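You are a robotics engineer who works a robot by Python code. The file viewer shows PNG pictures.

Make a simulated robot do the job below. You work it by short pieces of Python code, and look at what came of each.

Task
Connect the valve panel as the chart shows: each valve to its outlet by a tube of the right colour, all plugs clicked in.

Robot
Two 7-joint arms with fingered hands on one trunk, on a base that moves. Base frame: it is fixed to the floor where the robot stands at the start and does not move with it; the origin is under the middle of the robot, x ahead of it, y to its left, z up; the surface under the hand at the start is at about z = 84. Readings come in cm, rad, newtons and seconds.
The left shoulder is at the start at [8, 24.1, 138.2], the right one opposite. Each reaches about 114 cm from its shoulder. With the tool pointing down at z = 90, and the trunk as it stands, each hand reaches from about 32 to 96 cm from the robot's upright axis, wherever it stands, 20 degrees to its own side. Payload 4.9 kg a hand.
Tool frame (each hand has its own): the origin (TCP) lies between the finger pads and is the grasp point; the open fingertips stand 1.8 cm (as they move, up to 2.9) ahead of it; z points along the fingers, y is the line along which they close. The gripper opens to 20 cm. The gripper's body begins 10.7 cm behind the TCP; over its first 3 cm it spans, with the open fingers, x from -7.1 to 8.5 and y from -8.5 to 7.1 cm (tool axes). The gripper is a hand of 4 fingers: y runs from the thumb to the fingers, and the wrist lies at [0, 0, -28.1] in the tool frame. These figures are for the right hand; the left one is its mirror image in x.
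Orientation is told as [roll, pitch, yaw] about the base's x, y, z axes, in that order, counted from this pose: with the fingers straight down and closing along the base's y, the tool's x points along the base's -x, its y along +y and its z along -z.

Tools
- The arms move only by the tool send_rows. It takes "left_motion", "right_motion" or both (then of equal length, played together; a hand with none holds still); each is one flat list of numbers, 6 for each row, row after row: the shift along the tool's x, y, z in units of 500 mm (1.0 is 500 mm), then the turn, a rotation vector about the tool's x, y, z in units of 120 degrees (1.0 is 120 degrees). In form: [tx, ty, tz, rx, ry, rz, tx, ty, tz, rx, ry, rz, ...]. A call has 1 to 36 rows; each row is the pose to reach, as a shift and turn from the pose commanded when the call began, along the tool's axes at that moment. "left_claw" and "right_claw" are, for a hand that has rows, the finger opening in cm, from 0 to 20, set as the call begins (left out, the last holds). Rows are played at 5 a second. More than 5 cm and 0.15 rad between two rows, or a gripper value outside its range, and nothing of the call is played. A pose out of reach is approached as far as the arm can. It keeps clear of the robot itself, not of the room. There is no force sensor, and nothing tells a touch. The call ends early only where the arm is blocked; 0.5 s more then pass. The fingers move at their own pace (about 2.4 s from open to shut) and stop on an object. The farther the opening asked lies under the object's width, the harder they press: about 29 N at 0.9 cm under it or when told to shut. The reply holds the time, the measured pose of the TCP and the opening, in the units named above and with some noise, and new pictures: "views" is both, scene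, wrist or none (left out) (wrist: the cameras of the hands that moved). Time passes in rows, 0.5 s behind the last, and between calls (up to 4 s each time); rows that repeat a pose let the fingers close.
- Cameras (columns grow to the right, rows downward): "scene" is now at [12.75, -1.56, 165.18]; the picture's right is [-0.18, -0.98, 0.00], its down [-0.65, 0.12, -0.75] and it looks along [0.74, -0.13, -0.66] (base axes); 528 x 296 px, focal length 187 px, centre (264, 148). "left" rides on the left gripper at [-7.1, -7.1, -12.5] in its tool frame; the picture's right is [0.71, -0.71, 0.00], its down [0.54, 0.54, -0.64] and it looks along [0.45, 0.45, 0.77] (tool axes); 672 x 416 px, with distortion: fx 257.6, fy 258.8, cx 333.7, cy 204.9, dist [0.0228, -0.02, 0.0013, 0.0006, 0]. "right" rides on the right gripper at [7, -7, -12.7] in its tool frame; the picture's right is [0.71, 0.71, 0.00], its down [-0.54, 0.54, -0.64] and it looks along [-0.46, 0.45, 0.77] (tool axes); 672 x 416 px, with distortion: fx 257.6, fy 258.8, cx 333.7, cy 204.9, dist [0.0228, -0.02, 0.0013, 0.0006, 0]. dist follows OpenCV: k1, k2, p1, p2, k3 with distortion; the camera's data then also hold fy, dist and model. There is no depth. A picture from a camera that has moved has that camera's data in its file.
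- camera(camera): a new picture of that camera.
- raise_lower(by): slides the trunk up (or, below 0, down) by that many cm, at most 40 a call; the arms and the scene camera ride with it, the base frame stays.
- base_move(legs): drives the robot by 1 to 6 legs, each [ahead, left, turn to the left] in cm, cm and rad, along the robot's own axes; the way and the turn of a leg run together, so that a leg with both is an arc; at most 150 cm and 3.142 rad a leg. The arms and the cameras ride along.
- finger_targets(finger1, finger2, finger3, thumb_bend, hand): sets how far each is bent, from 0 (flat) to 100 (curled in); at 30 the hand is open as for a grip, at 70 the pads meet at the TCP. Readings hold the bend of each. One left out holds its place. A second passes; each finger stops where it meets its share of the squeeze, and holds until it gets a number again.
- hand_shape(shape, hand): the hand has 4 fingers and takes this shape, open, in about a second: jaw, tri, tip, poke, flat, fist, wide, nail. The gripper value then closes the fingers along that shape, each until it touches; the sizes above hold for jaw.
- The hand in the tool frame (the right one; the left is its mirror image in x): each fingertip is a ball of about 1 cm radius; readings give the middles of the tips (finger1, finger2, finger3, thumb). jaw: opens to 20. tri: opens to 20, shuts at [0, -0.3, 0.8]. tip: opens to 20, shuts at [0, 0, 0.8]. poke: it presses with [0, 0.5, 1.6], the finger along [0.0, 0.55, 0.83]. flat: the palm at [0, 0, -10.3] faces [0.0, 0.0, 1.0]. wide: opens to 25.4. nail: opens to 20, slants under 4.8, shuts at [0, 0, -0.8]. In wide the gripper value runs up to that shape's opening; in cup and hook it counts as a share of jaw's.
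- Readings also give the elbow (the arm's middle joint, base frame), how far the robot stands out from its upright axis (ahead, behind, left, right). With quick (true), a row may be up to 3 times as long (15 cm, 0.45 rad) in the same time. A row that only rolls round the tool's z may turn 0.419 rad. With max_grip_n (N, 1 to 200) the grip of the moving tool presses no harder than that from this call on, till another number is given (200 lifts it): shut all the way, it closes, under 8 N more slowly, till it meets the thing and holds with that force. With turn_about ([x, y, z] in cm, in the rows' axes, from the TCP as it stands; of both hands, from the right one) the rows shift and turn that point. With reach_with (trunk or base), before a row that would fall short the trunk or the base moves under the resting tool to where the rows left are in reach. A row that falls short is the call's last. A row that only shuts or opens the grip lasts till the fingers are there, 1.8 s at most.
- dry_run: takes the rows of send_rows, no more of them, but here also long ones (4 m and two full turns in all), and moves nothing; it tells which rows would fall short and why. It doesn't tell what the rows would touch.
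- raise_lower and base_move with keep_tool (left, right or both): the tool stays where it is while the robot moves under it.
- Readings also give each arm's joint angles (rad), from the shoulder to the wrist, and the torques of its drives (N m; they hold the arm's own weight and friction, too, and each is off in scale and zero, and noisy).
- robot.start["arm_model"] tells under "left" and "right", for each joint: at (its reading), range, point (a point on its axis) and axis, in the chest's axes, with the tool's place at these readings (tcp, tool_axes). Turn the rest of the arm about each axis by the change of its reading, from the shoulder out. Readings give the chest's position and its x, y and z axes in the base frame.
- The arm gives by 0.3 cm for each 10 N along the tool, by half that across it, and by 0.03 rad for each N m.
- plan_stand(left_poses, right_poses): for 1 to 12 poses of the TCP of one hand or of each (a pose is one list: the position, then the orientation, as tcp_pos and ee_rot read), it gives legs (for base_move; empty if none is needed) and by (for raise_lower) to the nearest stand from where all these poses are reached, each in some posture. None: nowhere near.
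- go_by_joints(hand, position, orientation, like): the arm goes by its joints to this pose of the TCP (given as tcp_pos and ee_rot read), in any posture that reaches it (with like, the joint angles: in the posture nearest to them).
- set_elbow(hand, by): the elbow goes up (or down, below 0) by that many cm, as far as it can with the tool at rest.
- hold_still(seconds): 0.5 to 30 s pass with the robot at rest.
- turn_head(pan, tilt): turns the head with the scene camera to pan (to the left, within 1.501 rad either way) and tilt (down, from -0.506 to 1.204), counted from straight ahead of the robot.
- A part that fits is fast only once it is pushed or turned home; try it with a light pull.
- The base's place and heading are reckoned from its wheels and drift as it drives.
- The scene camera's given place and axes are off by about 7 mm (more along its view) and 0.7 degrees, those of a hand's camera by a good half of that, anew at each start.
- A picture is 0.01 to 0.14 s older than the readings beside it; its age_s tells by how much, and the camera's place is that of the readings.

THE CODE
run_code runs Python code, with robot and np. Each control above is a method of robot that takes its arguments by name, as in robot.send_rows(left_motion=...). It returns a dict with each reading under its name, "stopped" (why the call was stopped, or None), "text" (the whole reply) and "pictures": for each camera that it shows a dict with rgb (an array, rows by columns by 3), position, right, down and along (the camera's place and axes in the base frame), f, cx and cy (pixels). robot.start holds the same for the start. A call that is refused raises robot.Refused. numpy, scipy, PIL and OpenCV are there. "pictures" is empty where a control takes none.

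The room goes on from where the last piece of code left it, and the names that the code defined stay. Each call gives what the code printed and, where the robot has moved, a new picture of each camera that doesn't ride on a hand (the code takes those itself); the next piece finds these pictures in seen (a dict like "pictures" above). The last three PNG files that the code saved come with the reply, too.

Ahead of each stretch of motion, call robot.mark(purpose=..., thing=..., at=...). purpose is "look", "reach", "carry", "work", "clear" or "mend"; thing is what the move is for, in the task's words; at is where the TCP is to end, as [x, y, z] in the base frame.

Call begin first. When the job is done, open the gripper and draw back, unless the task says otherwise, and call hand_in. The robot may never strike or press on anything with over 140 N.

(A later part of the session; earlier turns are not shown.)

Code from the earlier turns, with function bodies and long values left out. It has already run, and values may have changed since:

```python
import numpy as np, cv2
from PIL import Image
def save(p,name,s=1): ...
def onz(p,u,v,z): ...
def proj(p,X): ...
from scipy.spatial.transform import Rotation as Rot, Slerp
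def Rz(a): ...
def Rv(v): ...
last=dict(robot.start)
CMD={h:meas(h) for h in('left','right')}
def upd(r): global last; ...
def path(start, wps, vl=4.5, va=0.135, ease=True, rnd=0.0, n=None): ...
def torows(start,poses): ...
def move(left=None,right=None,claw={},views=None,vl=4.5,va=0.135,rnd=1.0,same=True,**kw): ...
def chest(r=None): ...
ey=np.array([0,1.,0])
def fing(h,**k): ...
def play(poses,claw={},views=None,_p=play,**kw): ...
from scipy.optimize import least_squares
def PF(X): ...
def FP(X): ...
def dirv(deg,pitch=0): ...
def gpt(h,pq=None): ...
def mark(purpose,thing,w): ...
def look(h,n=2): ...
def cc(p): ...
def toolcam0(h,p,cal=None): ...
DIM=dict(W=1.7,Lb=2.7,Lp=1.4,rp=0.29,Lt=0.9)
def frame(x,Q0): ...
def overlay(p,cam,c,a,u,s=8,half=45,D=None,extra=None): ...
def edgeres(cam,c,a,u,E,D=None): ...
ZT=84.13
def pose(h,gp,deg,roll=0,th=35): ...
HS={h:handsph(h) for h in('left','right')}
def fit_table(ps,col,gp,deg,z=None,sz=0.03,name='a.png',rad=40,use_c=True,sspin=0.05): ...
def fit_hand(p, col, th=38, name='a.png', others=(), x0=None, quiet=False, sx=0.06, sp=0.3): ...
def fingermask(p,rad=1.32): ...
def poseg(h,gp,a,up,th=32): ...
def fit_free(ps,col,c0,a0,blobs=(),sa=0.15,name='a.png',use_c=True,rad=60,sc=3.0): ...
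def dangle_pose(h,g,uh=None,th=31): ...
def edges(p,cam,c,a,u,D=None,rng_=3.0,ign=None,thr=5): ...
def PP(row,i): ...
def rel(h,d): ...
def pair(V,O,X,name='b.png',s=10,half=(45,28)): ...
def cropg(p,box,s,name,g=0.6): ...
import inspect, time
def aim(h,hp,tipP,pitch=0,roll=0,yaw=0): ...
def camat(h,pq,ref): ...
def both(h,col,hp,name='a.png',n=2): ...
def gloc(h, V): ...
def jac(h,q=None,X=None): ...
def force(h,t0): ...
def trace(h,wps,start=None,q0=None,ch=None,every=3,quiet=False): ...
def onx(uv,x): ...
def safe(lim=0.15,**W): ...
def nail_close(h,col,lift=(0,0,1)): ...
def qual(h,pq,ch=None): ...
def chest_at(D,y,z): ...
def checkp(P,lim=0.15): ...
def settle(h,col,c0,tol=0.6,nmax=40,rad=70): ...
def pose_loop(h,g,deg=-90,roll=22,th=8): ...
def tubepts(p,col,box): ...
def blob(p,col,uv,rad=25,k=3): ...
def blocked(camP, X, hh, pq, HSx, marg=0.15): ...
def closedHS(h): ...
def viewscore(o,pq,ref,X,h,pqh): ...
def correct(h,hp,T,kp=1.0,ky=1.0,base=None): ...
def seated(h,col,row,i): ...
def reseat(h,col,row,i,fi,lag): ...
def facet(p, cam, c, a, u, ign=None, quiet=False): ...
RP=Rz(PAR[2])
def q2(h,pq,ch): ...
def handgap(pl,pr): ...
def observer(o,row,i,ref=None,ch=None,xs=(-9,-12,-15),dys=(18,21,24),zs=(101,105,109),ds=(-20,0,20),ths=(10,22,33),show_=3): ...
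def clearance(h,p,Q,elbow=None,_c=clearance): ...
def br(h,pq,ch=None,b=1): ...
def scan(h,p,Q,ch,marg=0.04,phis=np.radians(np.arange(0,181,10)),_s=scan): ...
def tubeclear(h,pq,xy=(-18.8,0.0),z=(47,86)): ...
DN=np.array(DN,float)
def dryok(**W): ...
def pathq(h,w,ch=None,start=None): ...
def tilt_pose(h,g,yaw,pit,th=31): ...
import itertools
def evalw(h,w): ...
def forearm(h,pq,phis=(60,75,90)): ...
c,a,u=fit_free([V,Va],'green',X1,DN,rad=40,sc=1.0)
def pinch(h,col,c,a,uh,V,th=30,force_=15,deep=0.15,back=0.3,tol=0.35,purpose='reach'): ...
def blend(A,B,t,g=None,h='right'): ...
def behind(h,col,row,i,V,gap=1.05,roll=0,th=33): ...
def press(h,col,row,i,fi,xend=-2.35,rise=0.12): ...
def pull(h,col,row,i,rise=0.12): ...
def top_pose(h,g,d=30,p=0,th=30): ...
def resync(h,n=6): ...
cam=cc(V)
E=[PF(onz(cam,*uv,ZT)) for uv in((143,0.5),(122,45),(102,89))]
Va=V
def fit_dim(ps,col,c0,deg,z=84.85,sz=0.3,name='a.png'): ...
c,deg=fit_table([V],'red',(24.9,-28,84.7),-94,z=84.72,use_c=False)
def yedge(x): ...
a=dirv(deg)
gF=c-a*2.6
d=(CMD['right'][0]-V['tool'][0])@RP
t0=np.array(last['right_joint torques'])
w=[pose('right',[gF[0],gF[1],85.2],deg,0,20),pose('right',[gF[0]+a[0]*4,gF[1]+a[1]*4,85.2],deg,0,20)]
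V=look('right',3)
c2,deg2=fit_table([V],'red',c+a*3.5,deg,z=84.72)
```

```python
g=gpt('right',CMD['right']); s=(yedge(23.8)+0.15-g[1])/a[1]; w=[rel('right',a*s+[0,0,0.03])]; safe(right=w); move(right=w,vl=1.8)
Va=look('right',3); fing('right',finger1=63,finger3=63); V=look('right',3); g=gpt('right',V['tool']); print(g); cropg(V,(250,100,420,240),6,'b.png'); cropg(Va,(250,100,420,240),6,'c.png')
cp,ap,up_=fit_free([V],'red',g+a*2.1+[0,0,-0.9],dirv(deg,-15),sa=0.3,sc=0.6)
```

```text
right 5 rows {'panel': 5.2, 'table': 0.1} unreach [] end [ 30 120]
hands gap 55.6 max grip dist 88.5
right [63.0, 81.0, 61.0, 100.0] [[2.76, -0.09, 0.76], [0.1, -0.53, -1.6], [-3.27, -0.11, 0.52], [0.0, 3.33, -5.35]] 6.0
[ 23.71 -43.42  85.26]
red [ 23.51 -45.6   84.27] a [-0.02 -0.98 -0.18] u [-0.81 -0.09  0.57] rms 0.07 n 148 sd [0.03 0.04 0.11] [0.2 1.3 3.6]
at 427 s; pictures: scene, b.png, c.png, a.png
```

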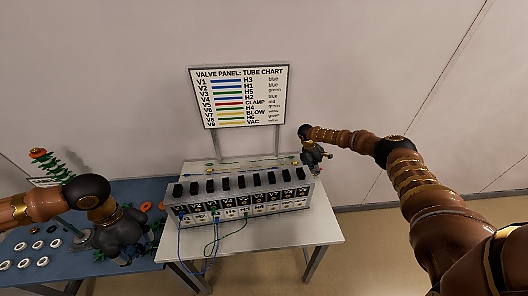

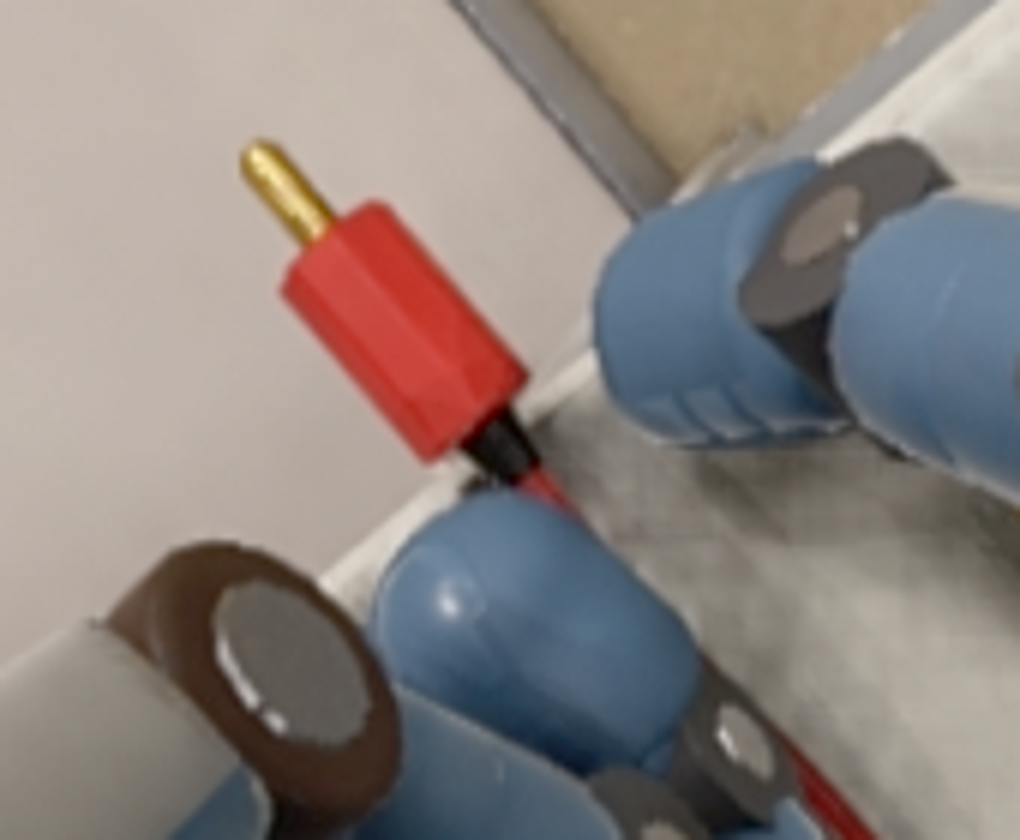

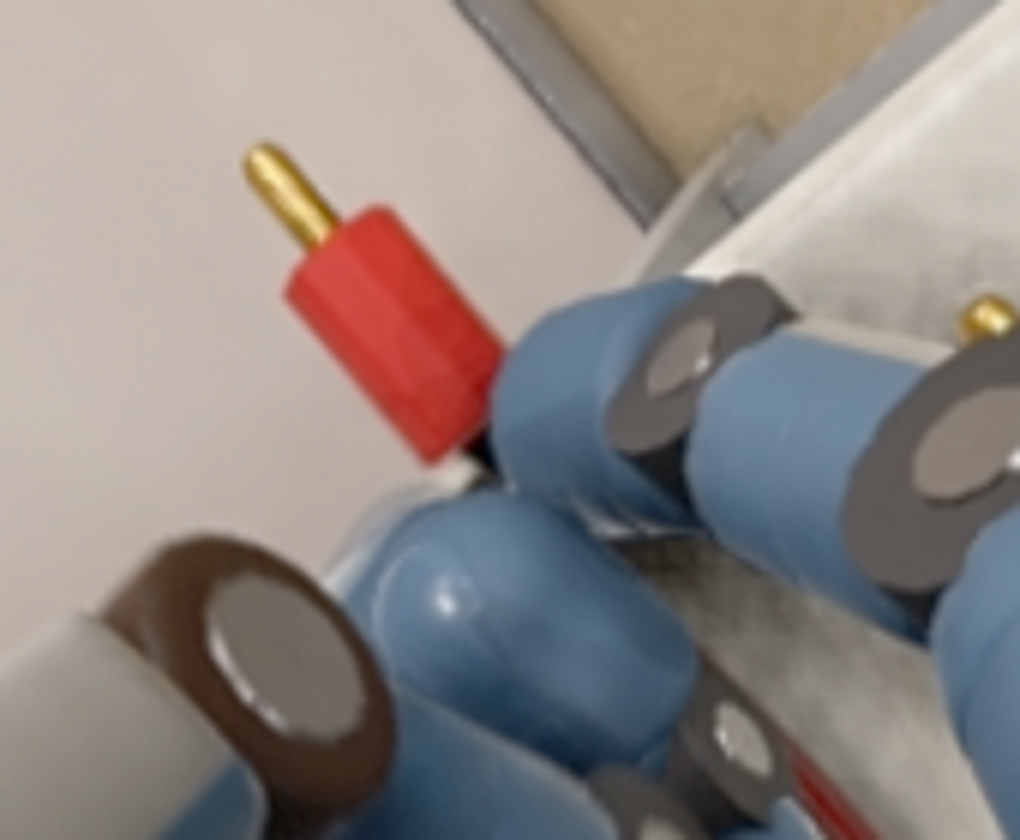

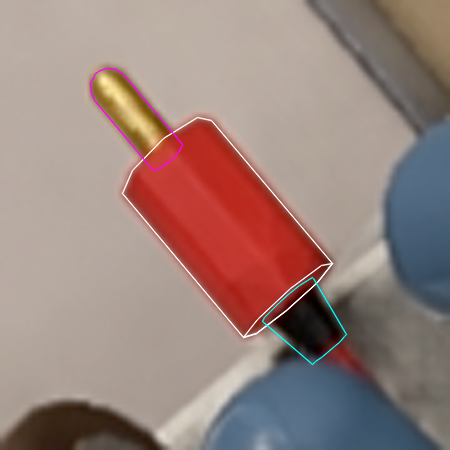

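```python
def clearance(h,p,Q,elbow=None,_c=clearance):
    o=_c(h,p,Q,elbow); c=PF(p+HS[h][:,:3]@Q.T); r=HS[h][:,3]
    xf=-14.5+0.062*c[:,1]; d=np.c_[np.maximum(0,xf-c[:,0]),np.maximum(0,yedge(c[:,0])-c[:,1]),np.maximum(0,np.maximum(c[:,2]-ZT,76-c[:,2]))]
    o['table']=(np.linalg.norm(d,axis=1)-r).min(); return o
src=inspect.getsource(pinch).replace("purpose='reach'","purpose='reach',pre=2.3").replace("g+uh*2.3","g+uh*pre"); exec(src)
def flat_near(a,u,want): return max([Rv(a*k*np.pi/4)@u for k in range(8)],key=lambda v:v@want)
u2,ct_=facet(V,cc(V),FP(cp),RP@ap,RP@up_,fingermask(V)); uh=flat_near(ap,u2@RP,np.array([0,0,1.])); print(uh)
hpR=pinch('right','red',cp,ap,uh,V,th=27,deep=0.3,pre=1.2)
```

```text
facet: turn 3.5 contrast 9.9 rows 15
[-0.23 -0.17  0.96]
right 4 rows {'table': 0.1} unreach [] end [ 30 120]
hands gap 65.4 max grip dist 90.3
right c [ 0.04 -0.4   0.67] tip [ 0.01 -2.79  1.93] theta 27.9 yaw 0.5 spin -7 pinch behind/above 0.31 -0.28 rms 0.17 n 134 sd [0.07 0.05 0.15] [0.6 1.4]
offset x,along,up 0.04 -0.0 -0.0
right [66.0, 81.0, 66.0, 100.0] [[1.59, -0.01, 1.05], [0.04, -0.62, -1.56], [-1.53, -0.14, 1.12], [0.03, 3.38, -5.36]] 5.98
spacing 3.12 [[1.59, -0.01, 1.05], [0.04, -0.62, -1.56], [-1.53, -0.14, 1.12], [0.03, 3.38, -5.36]]
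right c [ 0.05 -0.39  1.15] tip [ 0.29 -2.59  2.7 ] theta 34.9 yaw -5.2 spin -1 pinch behind/above 0.3 -0.13 rms 0.25 n 100 sd [0.05 0.04 0.1 ] [0.7 1.3]
facet: turn 0.7 contrast 17.2 rows 4
at 430 s; pictures: scene, a.png, b.png
```

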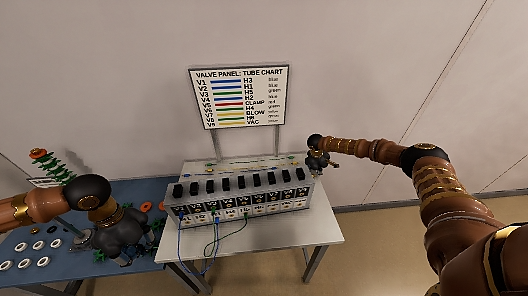

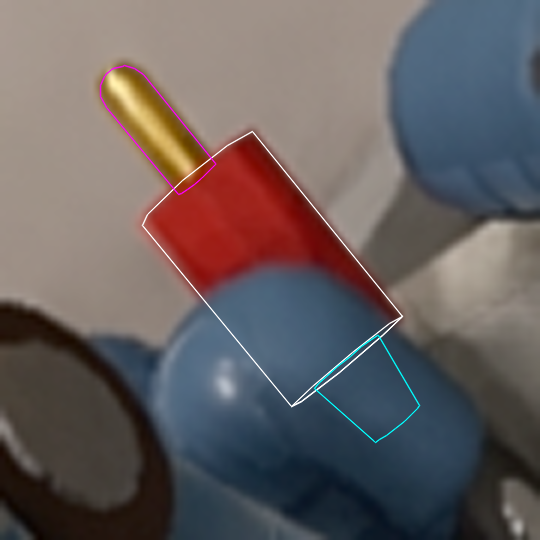

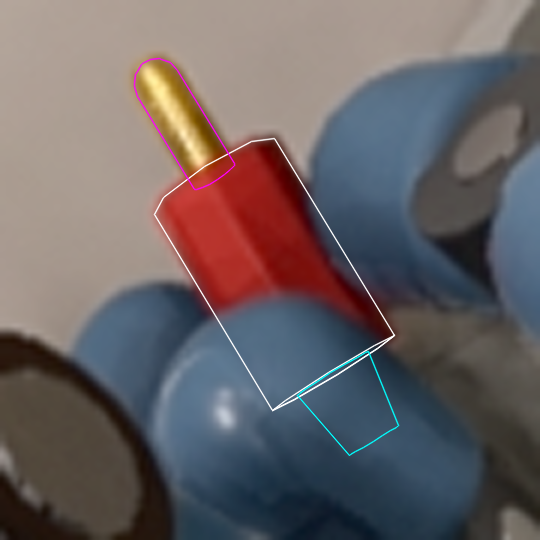

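```python
def shaped(start,ps,n=7):
    P=[start]*(n-1)+list(ps)+[ps[-1]]*(n-1); out=[]
    for k in range(len(ps)+n-1):
        S_=P[k:k+n]; out.append((np.mean([s[0] for s in S_],0),Rot.from_matrix([s[1] for s in S_]).mean().as_matrix()))
    return out
def side_pose(h,g,d,roll,th=30,p=0):
    s=1 if h=='right' else -1; a=dirv(s*d,p); side=Rz(np.radians(s*d))@(-s*ey); r=np.radians(roll); return poseg(h,g,a,np.cos(r)*np.array([0,0,1.])+np.sin(r)*side,th)
def liftpath(xl,yl,ys=-12,xs=-4):
    # xl,yl: where the far plug lies; returns the rows for the right hand
    g=gpt('right',CMD['right'])
    w=[side_pose('right',g+[0,1,7],-90,12,24),side_pose('right',(g[0]+1,g[1]+6,106),-78,50,30),side_pose('right',(0.5*(g[0]+xl)+2,min(yl-33,-22),122),-58,82),side_pose('right',(min(xl+2,28),yl-17,131),-42,90),side_pose('right',(min(xl+2,28),yl-11,137),-32,90)]
    p1=path(CMD['right'],w,2.6,0.1,rnd=1.5,ease=False)
    w2=[side_pose('right',(min(xl,26),0.5*(yl-11+ys),161.5),-5,90),side_pose('right',(10,ys,162.5),15,90),side_pose('right',(xs,ys,161),30,90)]
    p2=path(w[-1],w2,3.6,0.12,rnd=1.0,ease=False)
    return shaped(CMD['right'],p1+p2)
pr_=liftpath(27,4.5); print(len(pr_),[round(float(q2('right',pq,chest())),2) for pq in pr_[::2]])
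wl=[pose('left',(-13,20,108),0,-25,15),dangle_pose('left',(-11,4,113)),dangle_pose('left',(-9.5,-5.5,113))]
pl_=path(CMD['left'],wl,3.5,0.13,rnd=1.5); print(pathq('left',wl)); pl_=[CMD['left']]*(len(pr_)-len(pl_)-3)+pl_
print(checkp({'left':pl_,'right':pr_}))
def dryp(h,ps):
    ps=ps[::int(np.ceil(len(ps)/35))]+[ps[-1]]; t=robot.dry_run(**{h+'_motion':torows(CMD[h],ps)})['text']
    if 'fall short' in t: print(t[:400])
    return 'fall short' not in t
print(dryp('right',pr_),dryp('left',pl_))
```

```text
50 [0.68, 0.64, 0.63, 0.63, 0.63, 0.63, 0.64, 0.56, 0.51, 0.49, 0.48, 0.48, 0.48, 0.49, 0.5, 0.52, 0.56, 0.64, 0.72, 0.76, 0.75, 0.69, 0.62, 0.56, 0.53]
[0.13, 0.08, 0.04, 0.0, 0.0, 0.0, 0.04, 0.07, 0.1, 0.12, 0.15, 0.17, 0.19, 0.2, 0.22, 0.22, 0.23, 0.23, 0.23, 0.25, 0.26]
left 50 rows {} unreach [28, 30]
right 50 rows {'panel': 2.8, 'valves': 4.1, 'table': 0.4} unreach []
hands gap 33.6 max grip dist 90.5
False
True True
at 430 s; pictures: scene
```

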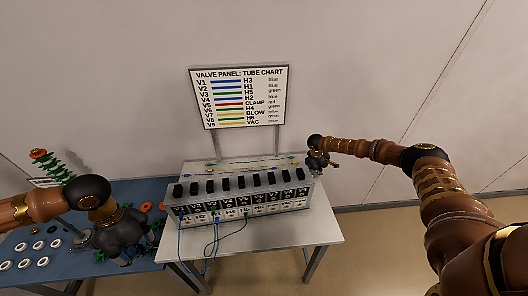

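```python
wl=[pose('left',(-11,18,108),0,-8,0),dangle_pose('left',(-10,2,113)),dangle_pose('left',(-9.5,-5.5,113))]
print(pathq('left',wl)); pl_=path(CMD['left'],wl,3.5,0.13,rnd=1.5); pl_=[CMD['left']]*(len(pr_)-len(pl_)-3)+pl_
assert checkp({'left':pl_,'right':pr_}) and dryp('left',pl_)
fing('left',finger1=62.5,finger3=62.5)
mark('carry','red tube',pr_); play({'left':pl_,'right':pr_})
V=look('left',1); O=look('right',1); save(V,'a.png',2); save(O,'b.png',2); print(last['right_fingertips'])
```

```text
[0.15, 0.14, 0.15, 0.16, 0.19, 0.22, 0.25, 0.28, 0.3, 0.32, 0.32, 0.33, 0.33, 0.32, 0.31, 0.29, 0.27, 0.25, 0.25, 0.26]
left 50 rows {} unreach []
right 50 rows {'panel': 2.8, 'valves': 4.1, 'table': 0.4} unreach []
hands gap 32.6 max grip dist 90.5
left [62.0, 80.0, 62.0, 100.0] [[-2.98, 0.04, 0.81], [-0.05, -0.4, -1.48], [2.89, -0.05, 0.83], [-0.01, 3.35, -5.26]] 6.02
right off by [-0.35 -0.1  -0.14] [-0.   -0.01 -0.  ]
[[1.52, 0.08, 1.17], [0.07, -0.54, -1.66], [-1.51, -0.05, 1.2], [0.05, 3.31, -5.25]]
at 445 s; pictures: scene, a.png, b.png
```

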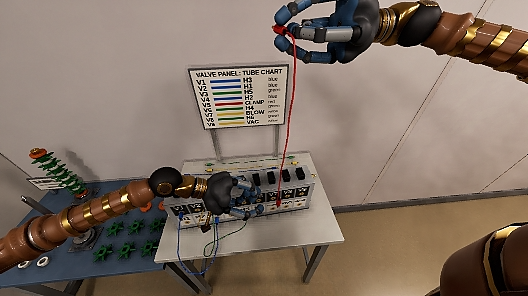

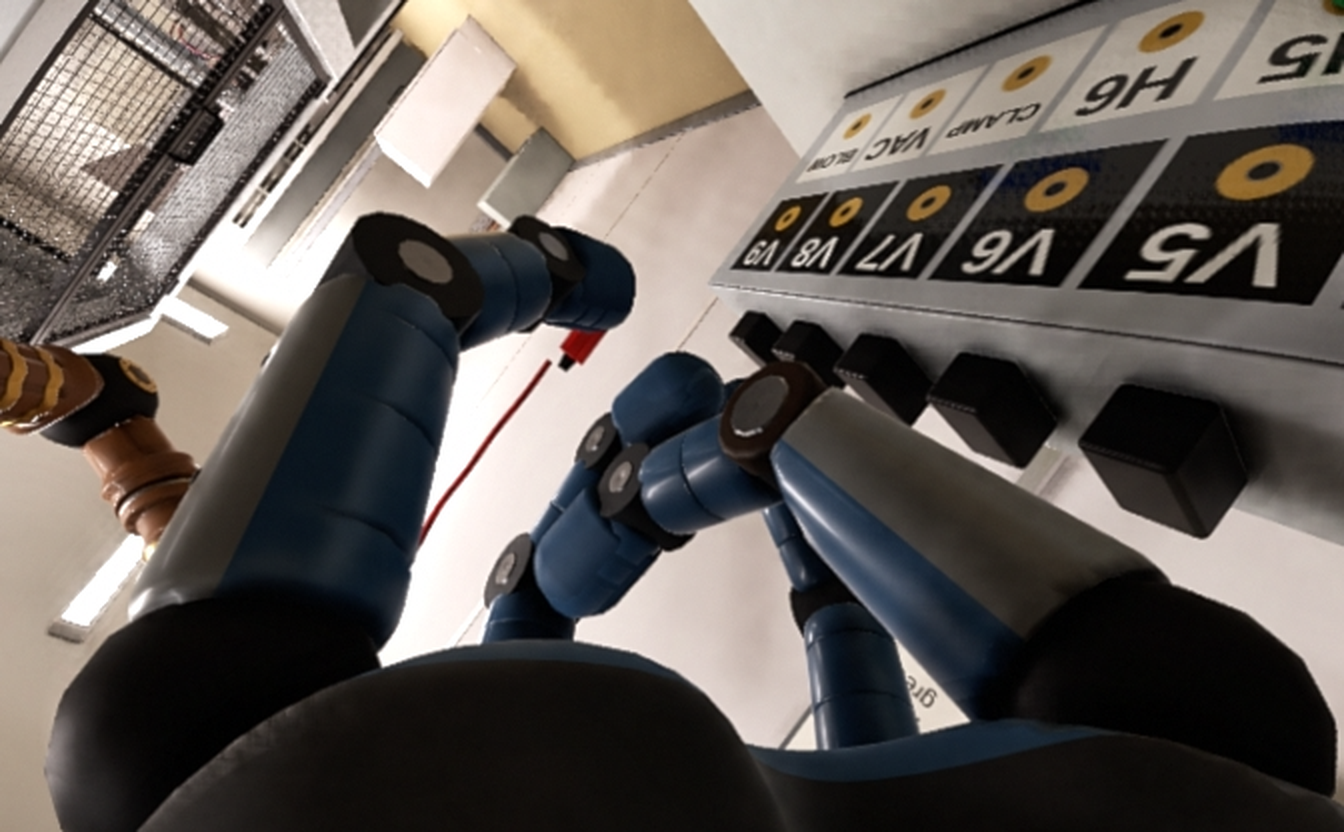

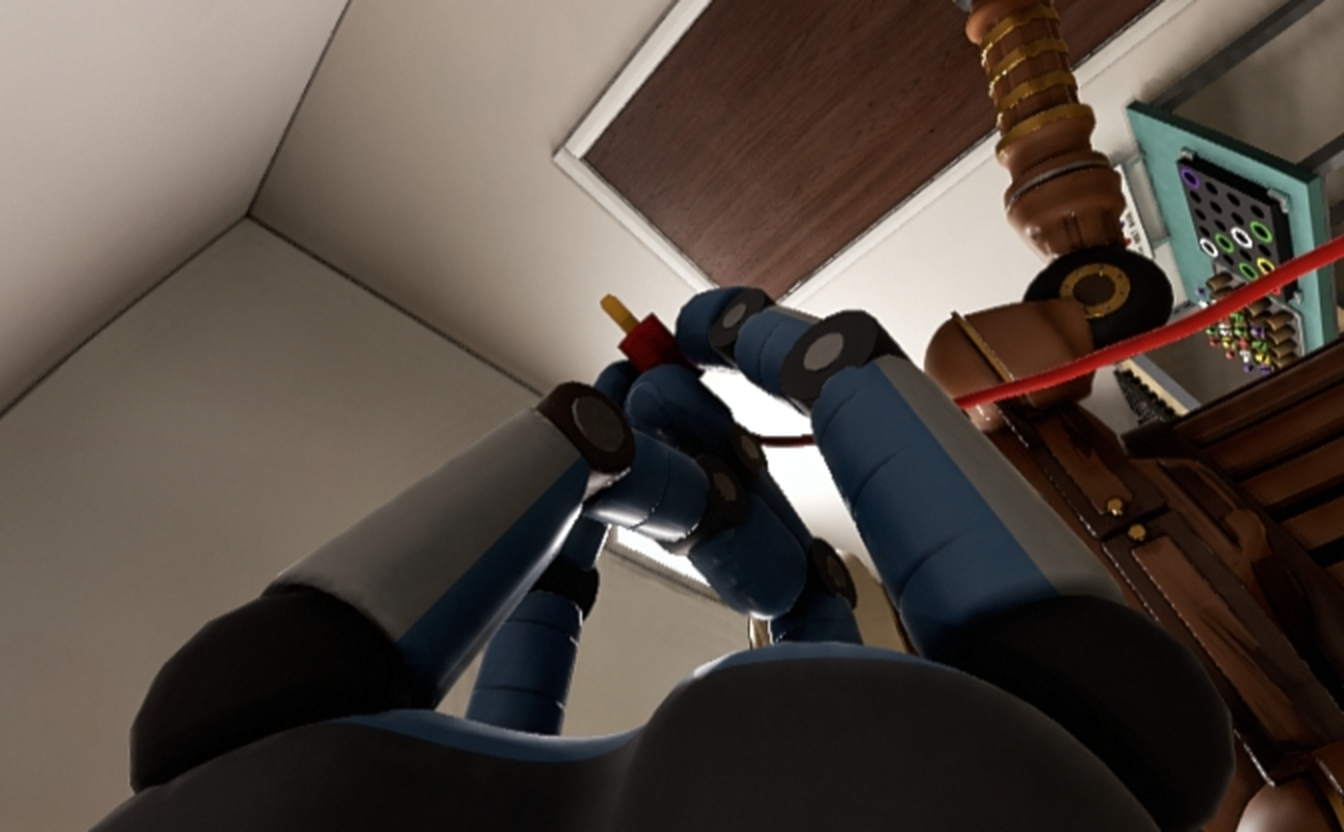

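```python
def still(h,col,X,tol=0.5,nmax=30,rad=70):
    hist=[]
    for k in range(nmax):
        V=look(h,1); b=blob(V,col,proj(cc(V),FP(X))[0],rad,7); hist.append(np.array([np.nan]*2) if b is None else b)
        if len(hist)>=4 and np.ptp(np.array(hist[-4:]),axis=0).max()<tol: break
        time.sleep(0.3)
    print('still',k,np.round(hist[0],1),np.round(hist[-1],1)); return look(h,3)
X0=np.array([-9,-15,112.]); Va=still('left','red',X0); cropg(Va,(240,110,400,240),5,'c.png')
c,a,u=fit_free([Va],'red',X0,DN,rad=70,sc=1.5,sa=0.08,name='b.png')
w=[dangle_pose('left',c+[0,4.2,0.3],th=28)]; safe(left=w); mark('reach','red tube, hanging plug',[dangle_pose('left',c)]); move(left=w,vl=3,max_grip_n=15)
V=still('left','red',c); c,a,u=fit_free([V,Va],'red',c,DN,rad=50,sc=1.0); u2,ct_=facet(V,cc(V),FP(c),RP@a,RP@u,fingermask(V)); print(u2@RP)
```

```text
still 29 [274.4 168.4] [275.8 169.4]
Traceback (most recent call last):
  File "code184", line 9, in <module>
    c,a,u=fit_free([Va],'red',X0,DN,rad=70,sc=1.5,sa=0.08,name='b.png')
          ~~~~~~~~^^^^^^^^^^^^^^^^^^^^^^^^^^^^^^^^^^^^^^^^^^^^^^^^^^^^^
  File "code71", line 5, in fit_free
    o,d=ray(cams[0],*centroid(ps[0],col,c,rad)); c=o+d*np.linalg.norm(c-o)
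                     ~~~~~~~~^^^^^^^^^^^^^^^^^
  File "code36", line 47, in centroid
    n,lab,st,cen=cv2.connectedComponentsWithStats(m); d=np.linalg.norm(cen[1:]+.5-uv,axis=1); k=d.argmin(); assert d[k]<rad,'no plug'; return cen[k+1]+.5
                                                                                                                   ^^^^^^^^
AssertionError: no plug
at 469 s; pictures: c.png
```

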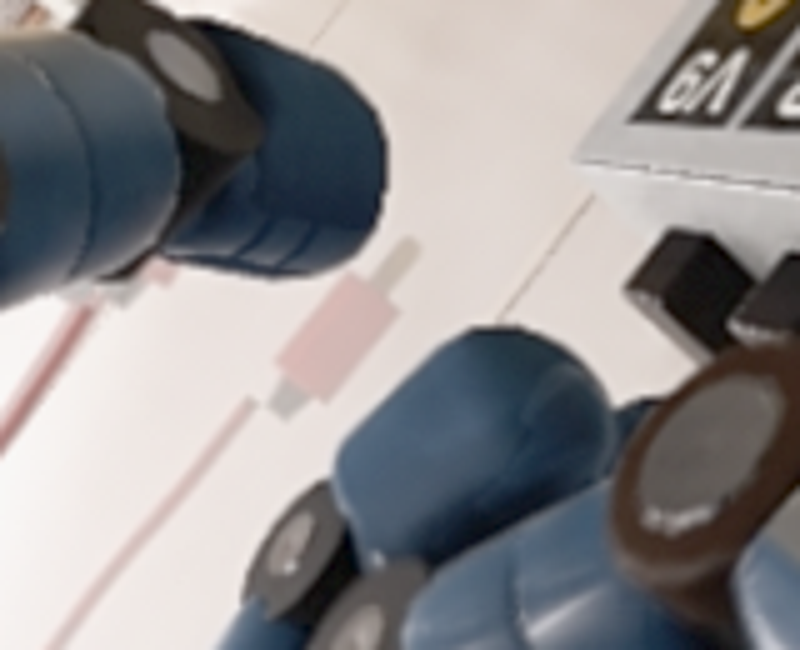

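```python
L=[];t_=time.time();ims=[]
for k in range(16):
    r=robot.camera(camera='left'); p=r['pictures']['left']; b=blob(p,'red',np.array([295,175]),60,5); L.append((round(time.time()-t_,2),None if b is None else b.round(1).tolist())); ims.append(p['rgb'][120:230,240:350])
print(L); print(r['text'][:200]); Image.fromarray(cv2.resize(np.vstack([np.hstack(ims[:8]),np.hstack(ims[8:])]),None,fx=1.7,fy=1.7)).save('a.png')
O=look('right',1); hq=fit_hand(O,'red',30,name='b.png',sp=0.15)
```

```text
[(7.56, [271.5, 165.2]), (9.07, [304.5, 175.5]), (10.74, [313.8, 180.4]), (12.24, [288.8, 171.4]), (13.66, None), (15.09, [282.7, 170.3]), (16.51, [314.2, 179.2]), (17.9, [304.6, 175.0]), (19.77, [277.3, 167.6]), (21.3, [272.4, 165.2]), (22.51, [300.0, 174.3]), (23.85, [304.0, 174.6]), (25.27, [301.9, 174.4]), (26.51, [300.1, 174.0]), (27.89, [298.3, 174.0]), (29.97, [297.1, 173.8])]
taken
right c [-0.01 -0.48  1.15] tip [-0.19 -2.96  2.19] theta 22.7 yaw 3.9 spin 2 pinch behind/above 0.44 -0.22 rms 0.22 n 114 sd [0.07 0.05 0.14] [0.9 1.6]
at 478 s; pictures: a.png, b.png
```

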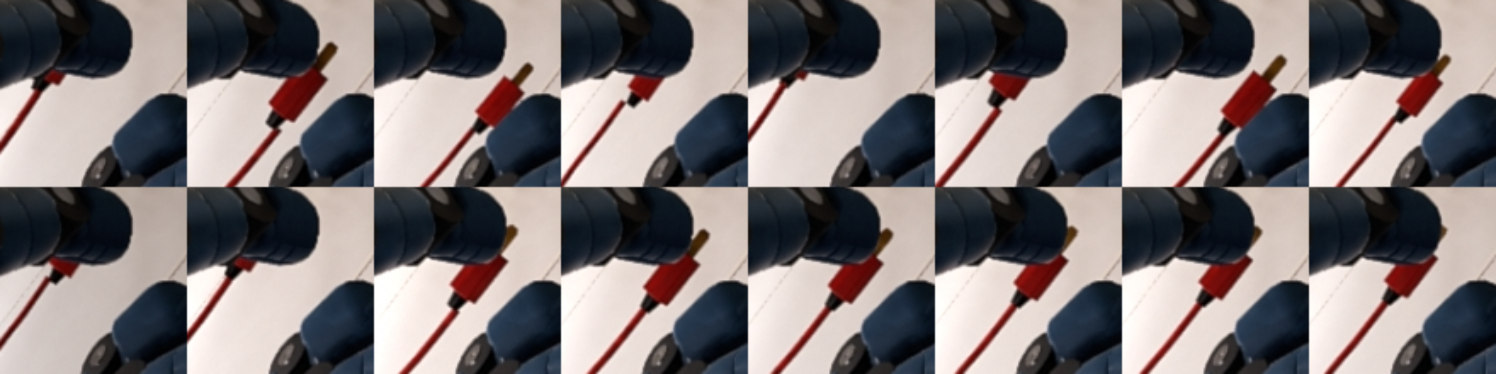

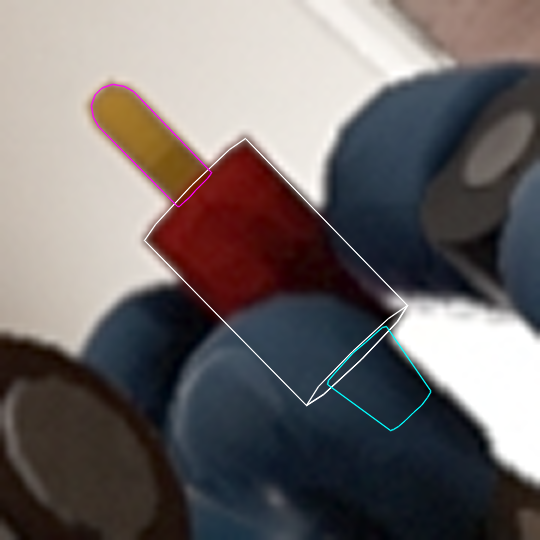

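```python
def amp(h,col,uv,n=8,name='a.png'):
    B=[];ims=[]
    for k in range(n):
        p=robot.camera(camera=h)['pictures'][h]; b=blob(p,col,uv,60,5); B.append([np.nan]*2 if b is None else b); ims.append(p['rgb'][120:230,250:380])
        if k%2: upd(robot.hold_still(seconds=0.5))
    B=np.array(B); print(B.round(1).tolist()); Image.fromarray(cv2.resize(np.hstack(ims),None,fx=1.5,fy=1.5)).save(name); return B
upd(robot.hold_still(seconds=25)); B=amp('left','red',np.array([295,172]))
O=look('right',1); hq=fit_hand(O,'red',25,name='b.png',sp=0.15)
```

```text
[[292.4, 171.9], [292.3, 171.9], [292.5, 171.9], [292.4, 171.8], [292.5, 171.9], [292.5, 171.9], [292.5, 172.3], [292.5, 172.3]]
right c [-0.06 -0.57  1.4 ] tip [-0.24 -2.89  2.77] theta 30.5 yaw 3.9 spin -1 pinch behind/above 0.61 -0.11 rms 0.19 n 110 sd [0.05 0.04 0.11] [0.7 1.3]
at 514 s; pictures: scene, a.png, b.png
```

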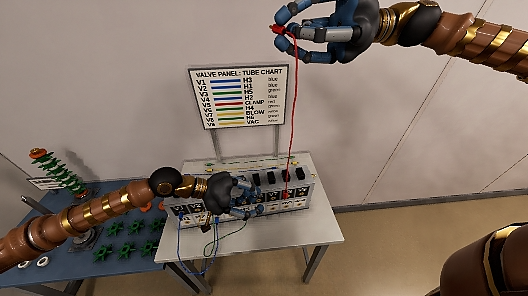

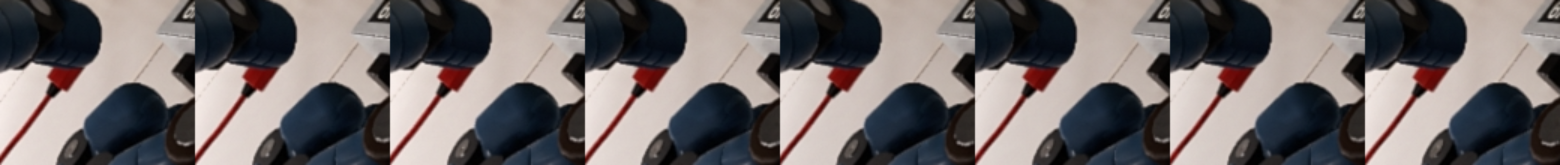

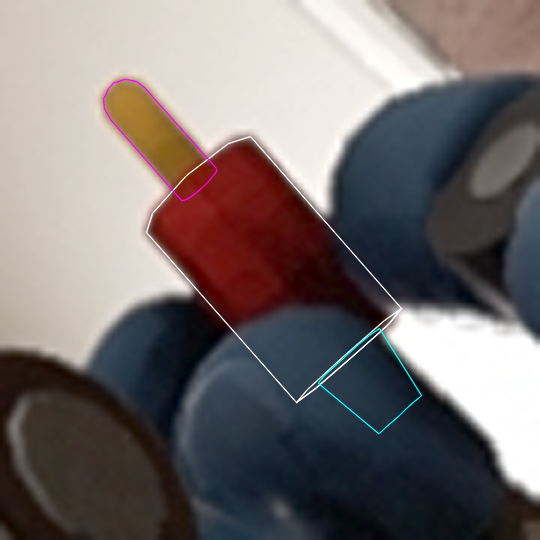

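```python
Va=look('left',2)
c,a,u=fit_free([Va],'red',(-9,-15,112),DN,rad=70,sc=1.2,sa=0.08,name='b.png',use_c=False)
w=[dangle_pose('left',c+[0.3,4.2,0.5],th=28)]; safe(left=w); mark('reach','red tube, hanging plug',[dangle_pose('left',c)]); move(left=w,vl=3,max_grip_n=15)
V=look('left',3); c,a,u=fit_free([V,Va],'red',c,DN,rad=50,sc=1.0,name='c.png'); u2,ct_=facet(V,cc(V),FP(c),RP@a,RP@u,fingermask(V)); print(u2@RP)
```

```text
red [ -9. -15. 112.] a [ 0.  0. -1.] u [-0.27  0.96  0.  ] rms 0.0 n 6 sd [1.2 1.2 1.2] [ 4.6  4.6 28.6]
left 2 rows {} unreach [] end [ 30 110]
hands gap 31.8 max grip dist 48.4
left off by [ 0.24 -0.19 -0.25] [ 0. -0.  0.]
red [ -9.33 -14.61 113.31] a [ 0.01 -0.08 -1.  ] u [-0.25  0.96 -0.08] rms 0.25 n 71 sd [0.11 0.18 0.02] [0.7 3.  7.9]
facet: turn -15.6 contrast 4.1 rows 4
[-0.5   0.86 -0.08]
at 521 s; pictures: scene, b.png, c.png
```

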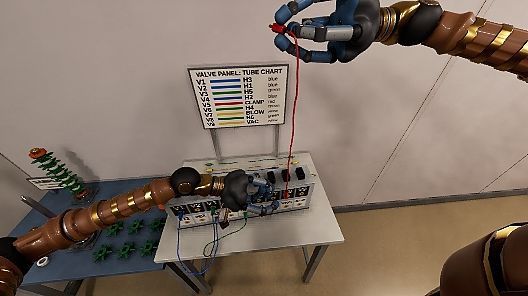

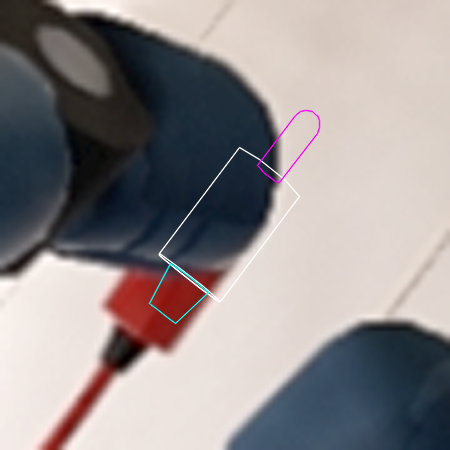

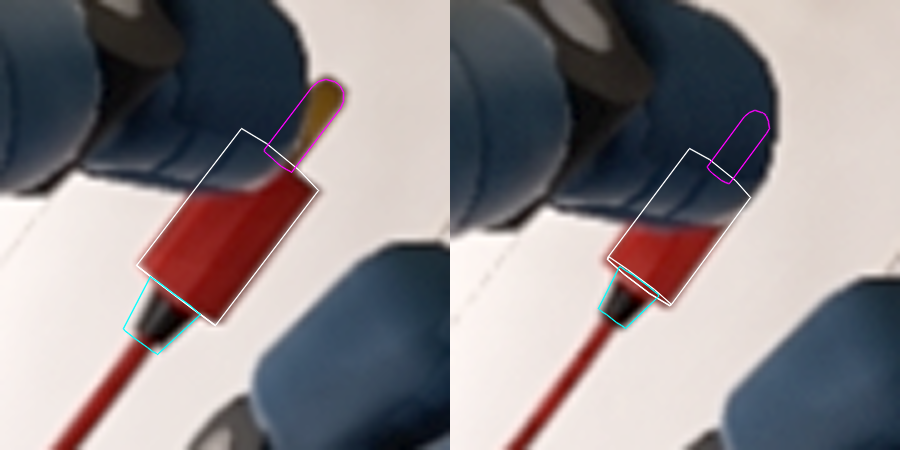

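```python
uh=flat_near(a,u2@RP,dirv(82)); print(uh); a=(a+DN)/np.linalg.norm(a+DN)
hpL=pinch('left','red',c,a,uh,V,th=28,deep=0.3,tol=0.28)
```

```text
[ 0.25  0.96 -0.08]
left 4 rows {} unreach [] end [ 30 100]
hands gap 29.2 max grip dist 48.2
left off by [ 0.25 -0.19 -0.13] [ 0. -0.  0.]
left c [-0.09  0.18  0.9 ] tip [-0.21 -2.27  2.02] theta 24.5 yaw 2.5 spin 0 pinch behind/above -0.14 0.15 rms 0.12 n 137 sd [0.04 0.03 0.1 ] [0.6 1.4]
offset x,along,up -0.09 -0.42 -0.47
left [67.0, 81.0, 67.0, 100.0] [[-1.69, -0.05, 0.88], [-0.05, -0.47, -1.53], [1.61, -0.03, 0.89], [-0.02, 3.3, -5.42]] 5.72
spacing 3.15 [[-1.78, -0.14, 1.18], [0.05, -0.53, -1.59], [1.36, 0.06, 1.01], [0.04, 3.31, -5.34]]
left c [-0.18 -0.45  1.  ] tip [-0.07 -2.9   2.13] theta 24.7 yaw -2.4 spin 0 pinch behind/above 0.33 -0.26 rms 0.21 n 117 sd [0.04 0.03 0.09] [0.7 1.2]
facet: turn 12.9 contrast 1.1 rows 3
at 534 s; pictures: scene, a.png, b.png
```

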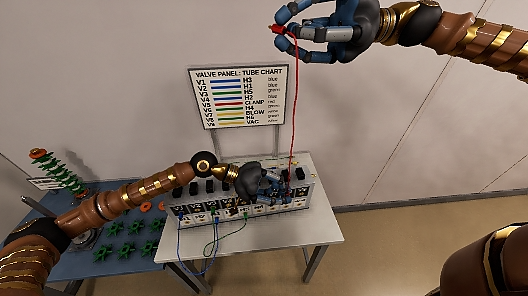

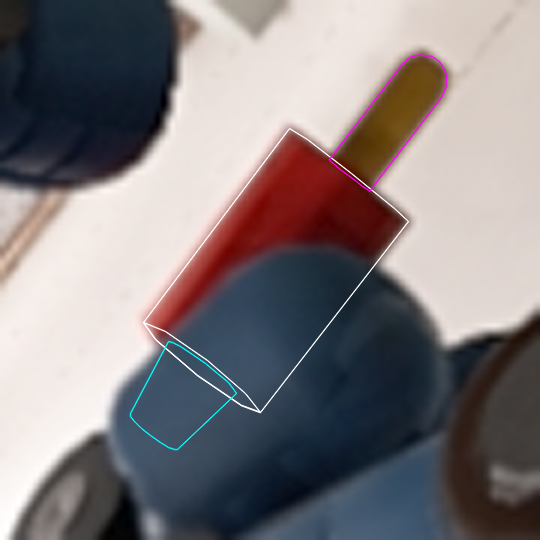

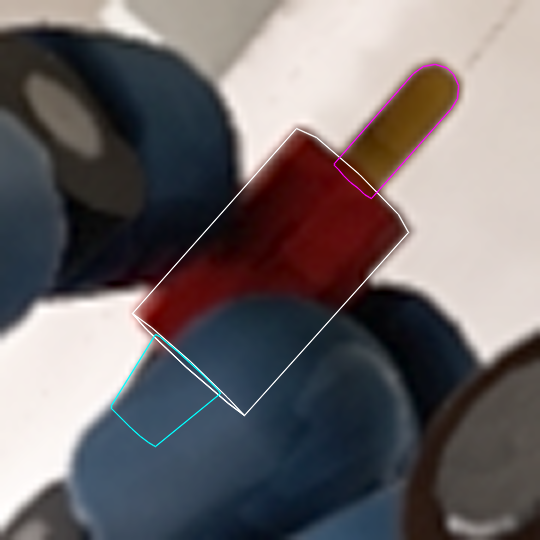

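```python
resync('left',4); O=look('right',2); hpR=fit_hand(O,'red',28,name='b.png',sp=0.08); REF={'left':look('left',1),'right':O}
H=PP(1,4); print([(p_,round(float(clearance('left',*aim('left',hpL,H+[0.7,0,0],pitch=p_))['panel']),2)) for p_ in(-6,-3,0,3)])
def observer(o,row,i,ref=None,ch=None,xs=(-12,-14,-16),dys=(19,22),zs=(100,103),ds=(-15,0,15),ths=(10,22,30),show_=3,qmin=0.1,lim=(-8.3,)):
    h='right' if o=='left' else 'left'; s=1 if o=='left' else -1; H=PP(row,i); pqh=pose(h,H+[-4.5,0,0],0,0,30); pq2=pose(h,H+[-3,0,0],0,0,33); res=[]; ch=ch or chest(); ref=ref or REF[o]
    for gx,dy,gz,d,th in itertools.product(xs,dys,zs,ds,ths):
        pq=pose(o,(gx,H[1]+s*dy,gz),s*d,0,th); v=viewscore(o,pq,ref,H+[-1.5,0,0],h,pqh)
        if not v or v[0]<0.1 or v[2][0]>lim[0] or not viewscore(o,pq,ref,H+[-0.3,0,0],h,pq2): continue
        g=handgap(*((pq,pqh) if o=='left' else (pqh,pq)))
        if g<3 or min(clearance(o,*pq).values())<2: continue
        ca=PF(camat(h,pqh,REF[h])['position'])-H; cb=v[2]-H; ang=np.degrees(np.arccos(ca@cb/np.linalg.norm(ca)/np.linalg.norm(cb))); ec=abs(v[3][0]-334)
        res.append((min(v[0],0.7)*4-v[1]*0.08+min(ang,70)*0.02-abs(d)*0.01-abs(th-30)*0.015-max(0,ec-200)*0.02,pq,(gx,round(float(H[1]+s*dy),1),gz),s*d,th,round(float(v[0]),2),round(v[1]),round(ang),round(float(g),1),round(v[2][0],1).item(),v[3].round().tolist()))
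    res.sort(key=lambda r:-r[0]); out=[]
    for r in res:
        q=q2(o,r[1],ch)
        if q>qmin:
            out.append(r); print(r[2:],round(float(q),2))
            if len(out)>=show_: break
    return out[0][1] if out else None
for zc in(141,147):
    print(zc); obs=observer('right',1,4,ch=chest_at(57.2,0.3,zc))
```

```text
resync left [ 0.28 -0.06 -0.3 ] [ 0.1 -0.1  0.1]
right c [-0.05 -0.57  1.48] tip [-0.22 -2.8   2.99] theta 34.1 yaw 3.5 spin 0 pinch behind/above 0.65 -0.09 rms 0.2 n 107 sd [0.05 0.04 0.11] [0.7 1.2]
[(-6, -0.05), (-3, 0.3), (0, 0.65), (3, 1.0)]
141
147
at 534 s; pictures: b.png
```

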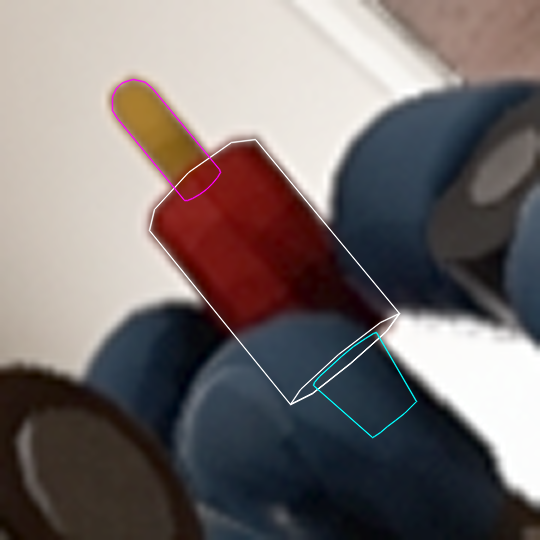

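```python
for zc in(141,147,152):
    print(zc); obs=observer('right',1,4,ch=chest_at(57.2,0.3,zc),xs=(-10,-12,-14,-16),dys=(19,22,25),zs=(94,97,100),ds=(-20,0,20,40),ths=(0,15,30),qmin=0.07)
```

```text
141
((-16, -19.0, 100), -20, 0, 0.82, 34, 78, 5.0, -11.7, [122.0, 263.0]) 0.08
((-12, -19.0, 94), 0, 15, 0.85, 29, 84, 5.4, -8.7, [60.0, 252.0]) 0.08
((-12, -22.0, 94), 0, 15, 0.87, 32, 87, 8.2, -8.7, [53.0, 269.0]) 0.08
147
((-10, -19.0, 97), 0, 30, 0.83, 31, 78, 5.3, -10.7, [139.0, 232.0]) 0.08
((-10, -22.0, 97), 0, 30, 0.84, 34, 81, 7.8, -10.7, [128.0, 247.0]) 0.07
((-12, -19.0, 100), 0, 15, 1.0, 32, 75, 4.8, -8.7, [126.0, 212.0]) 0.08
152
((-10, -19.0, 97), 0, 30, 0.83, 31, 78, 5.3, -10.7, [139.0, 232.0]) 0.17
((-10, -19.0, 100), 0, 30, 0.92, 33, 74, 4.7, -10.7, [168.0, 221.0]) 0.12
((-12, -19.0, 100), 0, 30, 0.77, 33, 73, 5.7, -12.7, [156.0, 206.0]) 0.08
at 534 s; pictures: none, as the robot has not moved
```

```python
src=inspect.getsource(observer).replace("ths=(10,22,30),","ths=(10,22,30),rolls=(0,),").replace("for gx,dy,gz,d,th in itertools.product(xs,dys,zs,ds,ths):","for gx,dy,gz,d,th,ro in itertools.product(xs,dys,zs,ds,ths,rolls):").replace("pq=pose(o,(gx,H[1]+s*dy,gz),s*d,0,th);","pq=side_pose(o,(gx,H[1]+s*dy,gz),-d,ro,th);").replace("s*d,th,round","-d,(ro,th),round").replace("-abs(d)*0.01","-abs(d)*0.01-ro*0.008")
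exec(src)
for zc in(141,146):
    print(zc); obs=observer('right',1,4,ch=chest_at(57.2,0.3,zc),xs=(-8,-11,-14),dys=(14,17,20),zs=(101,105),ds=(-20,0,20),ths=(15,30),rolls=(20,40,60),qmin=0.15,show_=5)
```

```text
141
((-8, -14.0, 101), 0, (60, 30), 0.78, 32, 98, 3.9, -8.7, [319.0, 136.0]) 0.19
((-8, -17.0, 101), 0, (60, 30), 0.81, 35, 99, 6.8, -8.7, [319.0, 142.0]) 0.22
((-8, -17.0, 105), 0, (60, 30), 0.85, 36, 93, 7.5, -8.7, [343.0, 124.0]) 0.15
((-14, -14.0, 101), 0, (60, 15), 0.66, 32, 96, 6.2, -10.7, [251.0, 69.0]) 0.21
((-8, -20.0, 101), 0, (60, 30), 0.83, 38, 100, 9.8, -8.7, [319.0, 148.0]) 0.2
146
((-14, -14.0, 101), 20, (40, 30), 0.81, 31, 87, 5.7, -9.5, [231.0, 63.0]) 0.16
((-8, -14.0, 101), 0, (60, 30), 0.78, 32, 98, 3.9, -8.7, [319.0, 136.0]) 0.17
((-8, -14.0, 105), 0, (60, 30), 0.84, 33, 91, 4.6, -8.7, [345.0, 116.0]) 0.21
((-14, -17.0, 101), 20, (40, 30), 0.83, 34, 89, 8.4, -9.5, [227.0, 75.0]) 0.18
((-8, -17.0, 101), 0, (60, 30), 0.81, 35, 99, 6.8, -8.7, [319.0, 142.0]) 0.19
at 534 s; pictures: none, as the robot has not moved
```

```python
def viewscore(o,pq,ref,X,h,pqh,_v=viewscore):
    v=_v(o,pq,ref,X,h,pqh)
    if v is None: return None
    own=proj(toolcam0(o,ref),np.array([[0,-k,0.9+0.6*k] for k in(0,1,2,3.0)]))
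    return None if np.linalg.norm(own-v[3],axis=1).min()<32 else v
obs=observer('right',1,4,xs=(-11,-14),dys=(15,18),zs=(101,104),ds=(-10,0,10),ths=(15,22,30),rolls=(45,60),qmin=0.14,show_=3)
endL=aim('left',hpL,H+[-1.5,0,0],pitch=3)
wl=[blend(CMD['left'],endL,0.5,(-12,-4,108),'left'),blend(CMD['left'],endL,0.9,(-9,0,100),'left'),endL]
wr=[blend(CMD['right'],obs,0.3,(-9,-19,135),'right'),blend(CMD['right'],obs,0.8,(-13,-19,112),'right'),obs]
N=22; pl_=path(CMD['left'],wl,rnd=1.0,n=N); pr_=path(CMD['right'],wr,rnd=1.0,n=N)
print(pathq('left',wl),pathq('right',wr)); ok=checkp({'left':pl_,'right':pr_}); print(ok,dryp('left',pl_),dryp('right',pr_)); print([round(float(np.linalg.norm(gpt('left',a_)-gpt('right',b_)))) for a_,b_ in zip(pl_,pr_)])
```

```text
((-11, -15.0, 101), 0, (60, 22), 0.74, 33, 98, 5.5, -9.5, [288.0, 105.0]) 0.21
((-11, -15.0, 104), 10, (60, 30), 0.82, 33, 93, 5.5, -8.8, [310.0, 81.0]) 0.17
((-11, -15.0, 104), 0, (60, 22), 0.78, 34, 93, 5.5, -9.5, [307.0, 89.0]) 0.16
[0.48, 0.47, 0.45, 0.42, 0.39, 0.36, 0.32, 0.29, 0.27, 0.26, 0.24, 0.23, 0.22, 0.23, 0.27, 0.3] [0.5, 0.44, 0.39, 0.35, 0.32, 0.3, 0.27, 0.23, 0.16, 0.09, 0.04, 0.02, 0.06, 0.2, 0.21]
left 22 rows {'panel': 3.2, 'valves': 5.4} unreach []
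right 22 rows {} unreach []
hands gap 5.4 max grip dist 46.5
True True True
[46, 44, 42, 40, 38, 36, 34, 32, 31, 29, 28, 26, 25, 24, 23, 22, 21, 20, 19, 18, 17, 17]
at 534 s; pictures: scene
```

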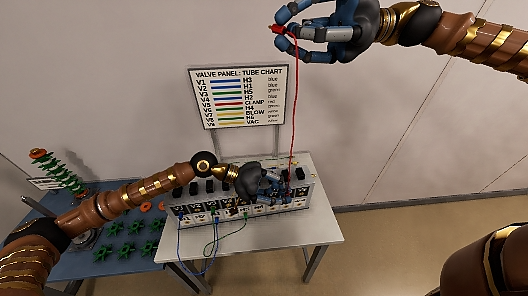

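```python
wr=[blend(CMD['right'],obs,0.3,(-7,-18,135),'right'),blend(CMD['right'],obs,0.75,(-9,-17,112),'right'),obs]; pr_=path(CMD['right'],wr,rnd=1.0,n=N); print(pathq('right',wr))
assert checkp({'left':pl_,'right':pr_}); mark('carry','red tube, plugs to V5 and CLAMP',wl); play({'left':pl_,'right':pr_})
print(last['left_fingertips'],last['right_fingertips']); hp,V,O=both('left','red',hpL); pair(V,O,H+[-2,0,0]); print(H-hp['tipP'],len(V['ports']),len(O['ports'])); save(O,'c.png',2)
```

```text
[0.5, 0.45, 0.41, 0.37, 0.35, 0.33, 0.3, 0.28, 0.26, 0.2, 0.17, 0.14, 0.18, 0.21, 0.21]
left 22 rows {'panel': 3.2, 'valves': 5.4} unreach []
right 22 rows {} unreach []
hands gap 5.4 max grip dist 46.5
[[-1.78, -0.14, 1.18], [0.03, -0.53, -1.53], [1.32, 0.01, 1.15], [0.04, 3.31, -5.34]] [[1.52, 0.08, 1.17], [0.07, -0.54, -1.66], [-1.51, -0.05, 1.2], [0.05, 3.31, -5.25]]
left tip [-1.7   0.02 97.88] yaw -1.3 pitch 5.1 | tool tip [-0.05 -2.97  1.94] theta 22.8 behind 0.28 rms 0.28 [114, 40]
[ 1.7  -0.02 -0.4 ] 3 2
at 540 s; pictures: scene, a.png, b.png, c.png
```

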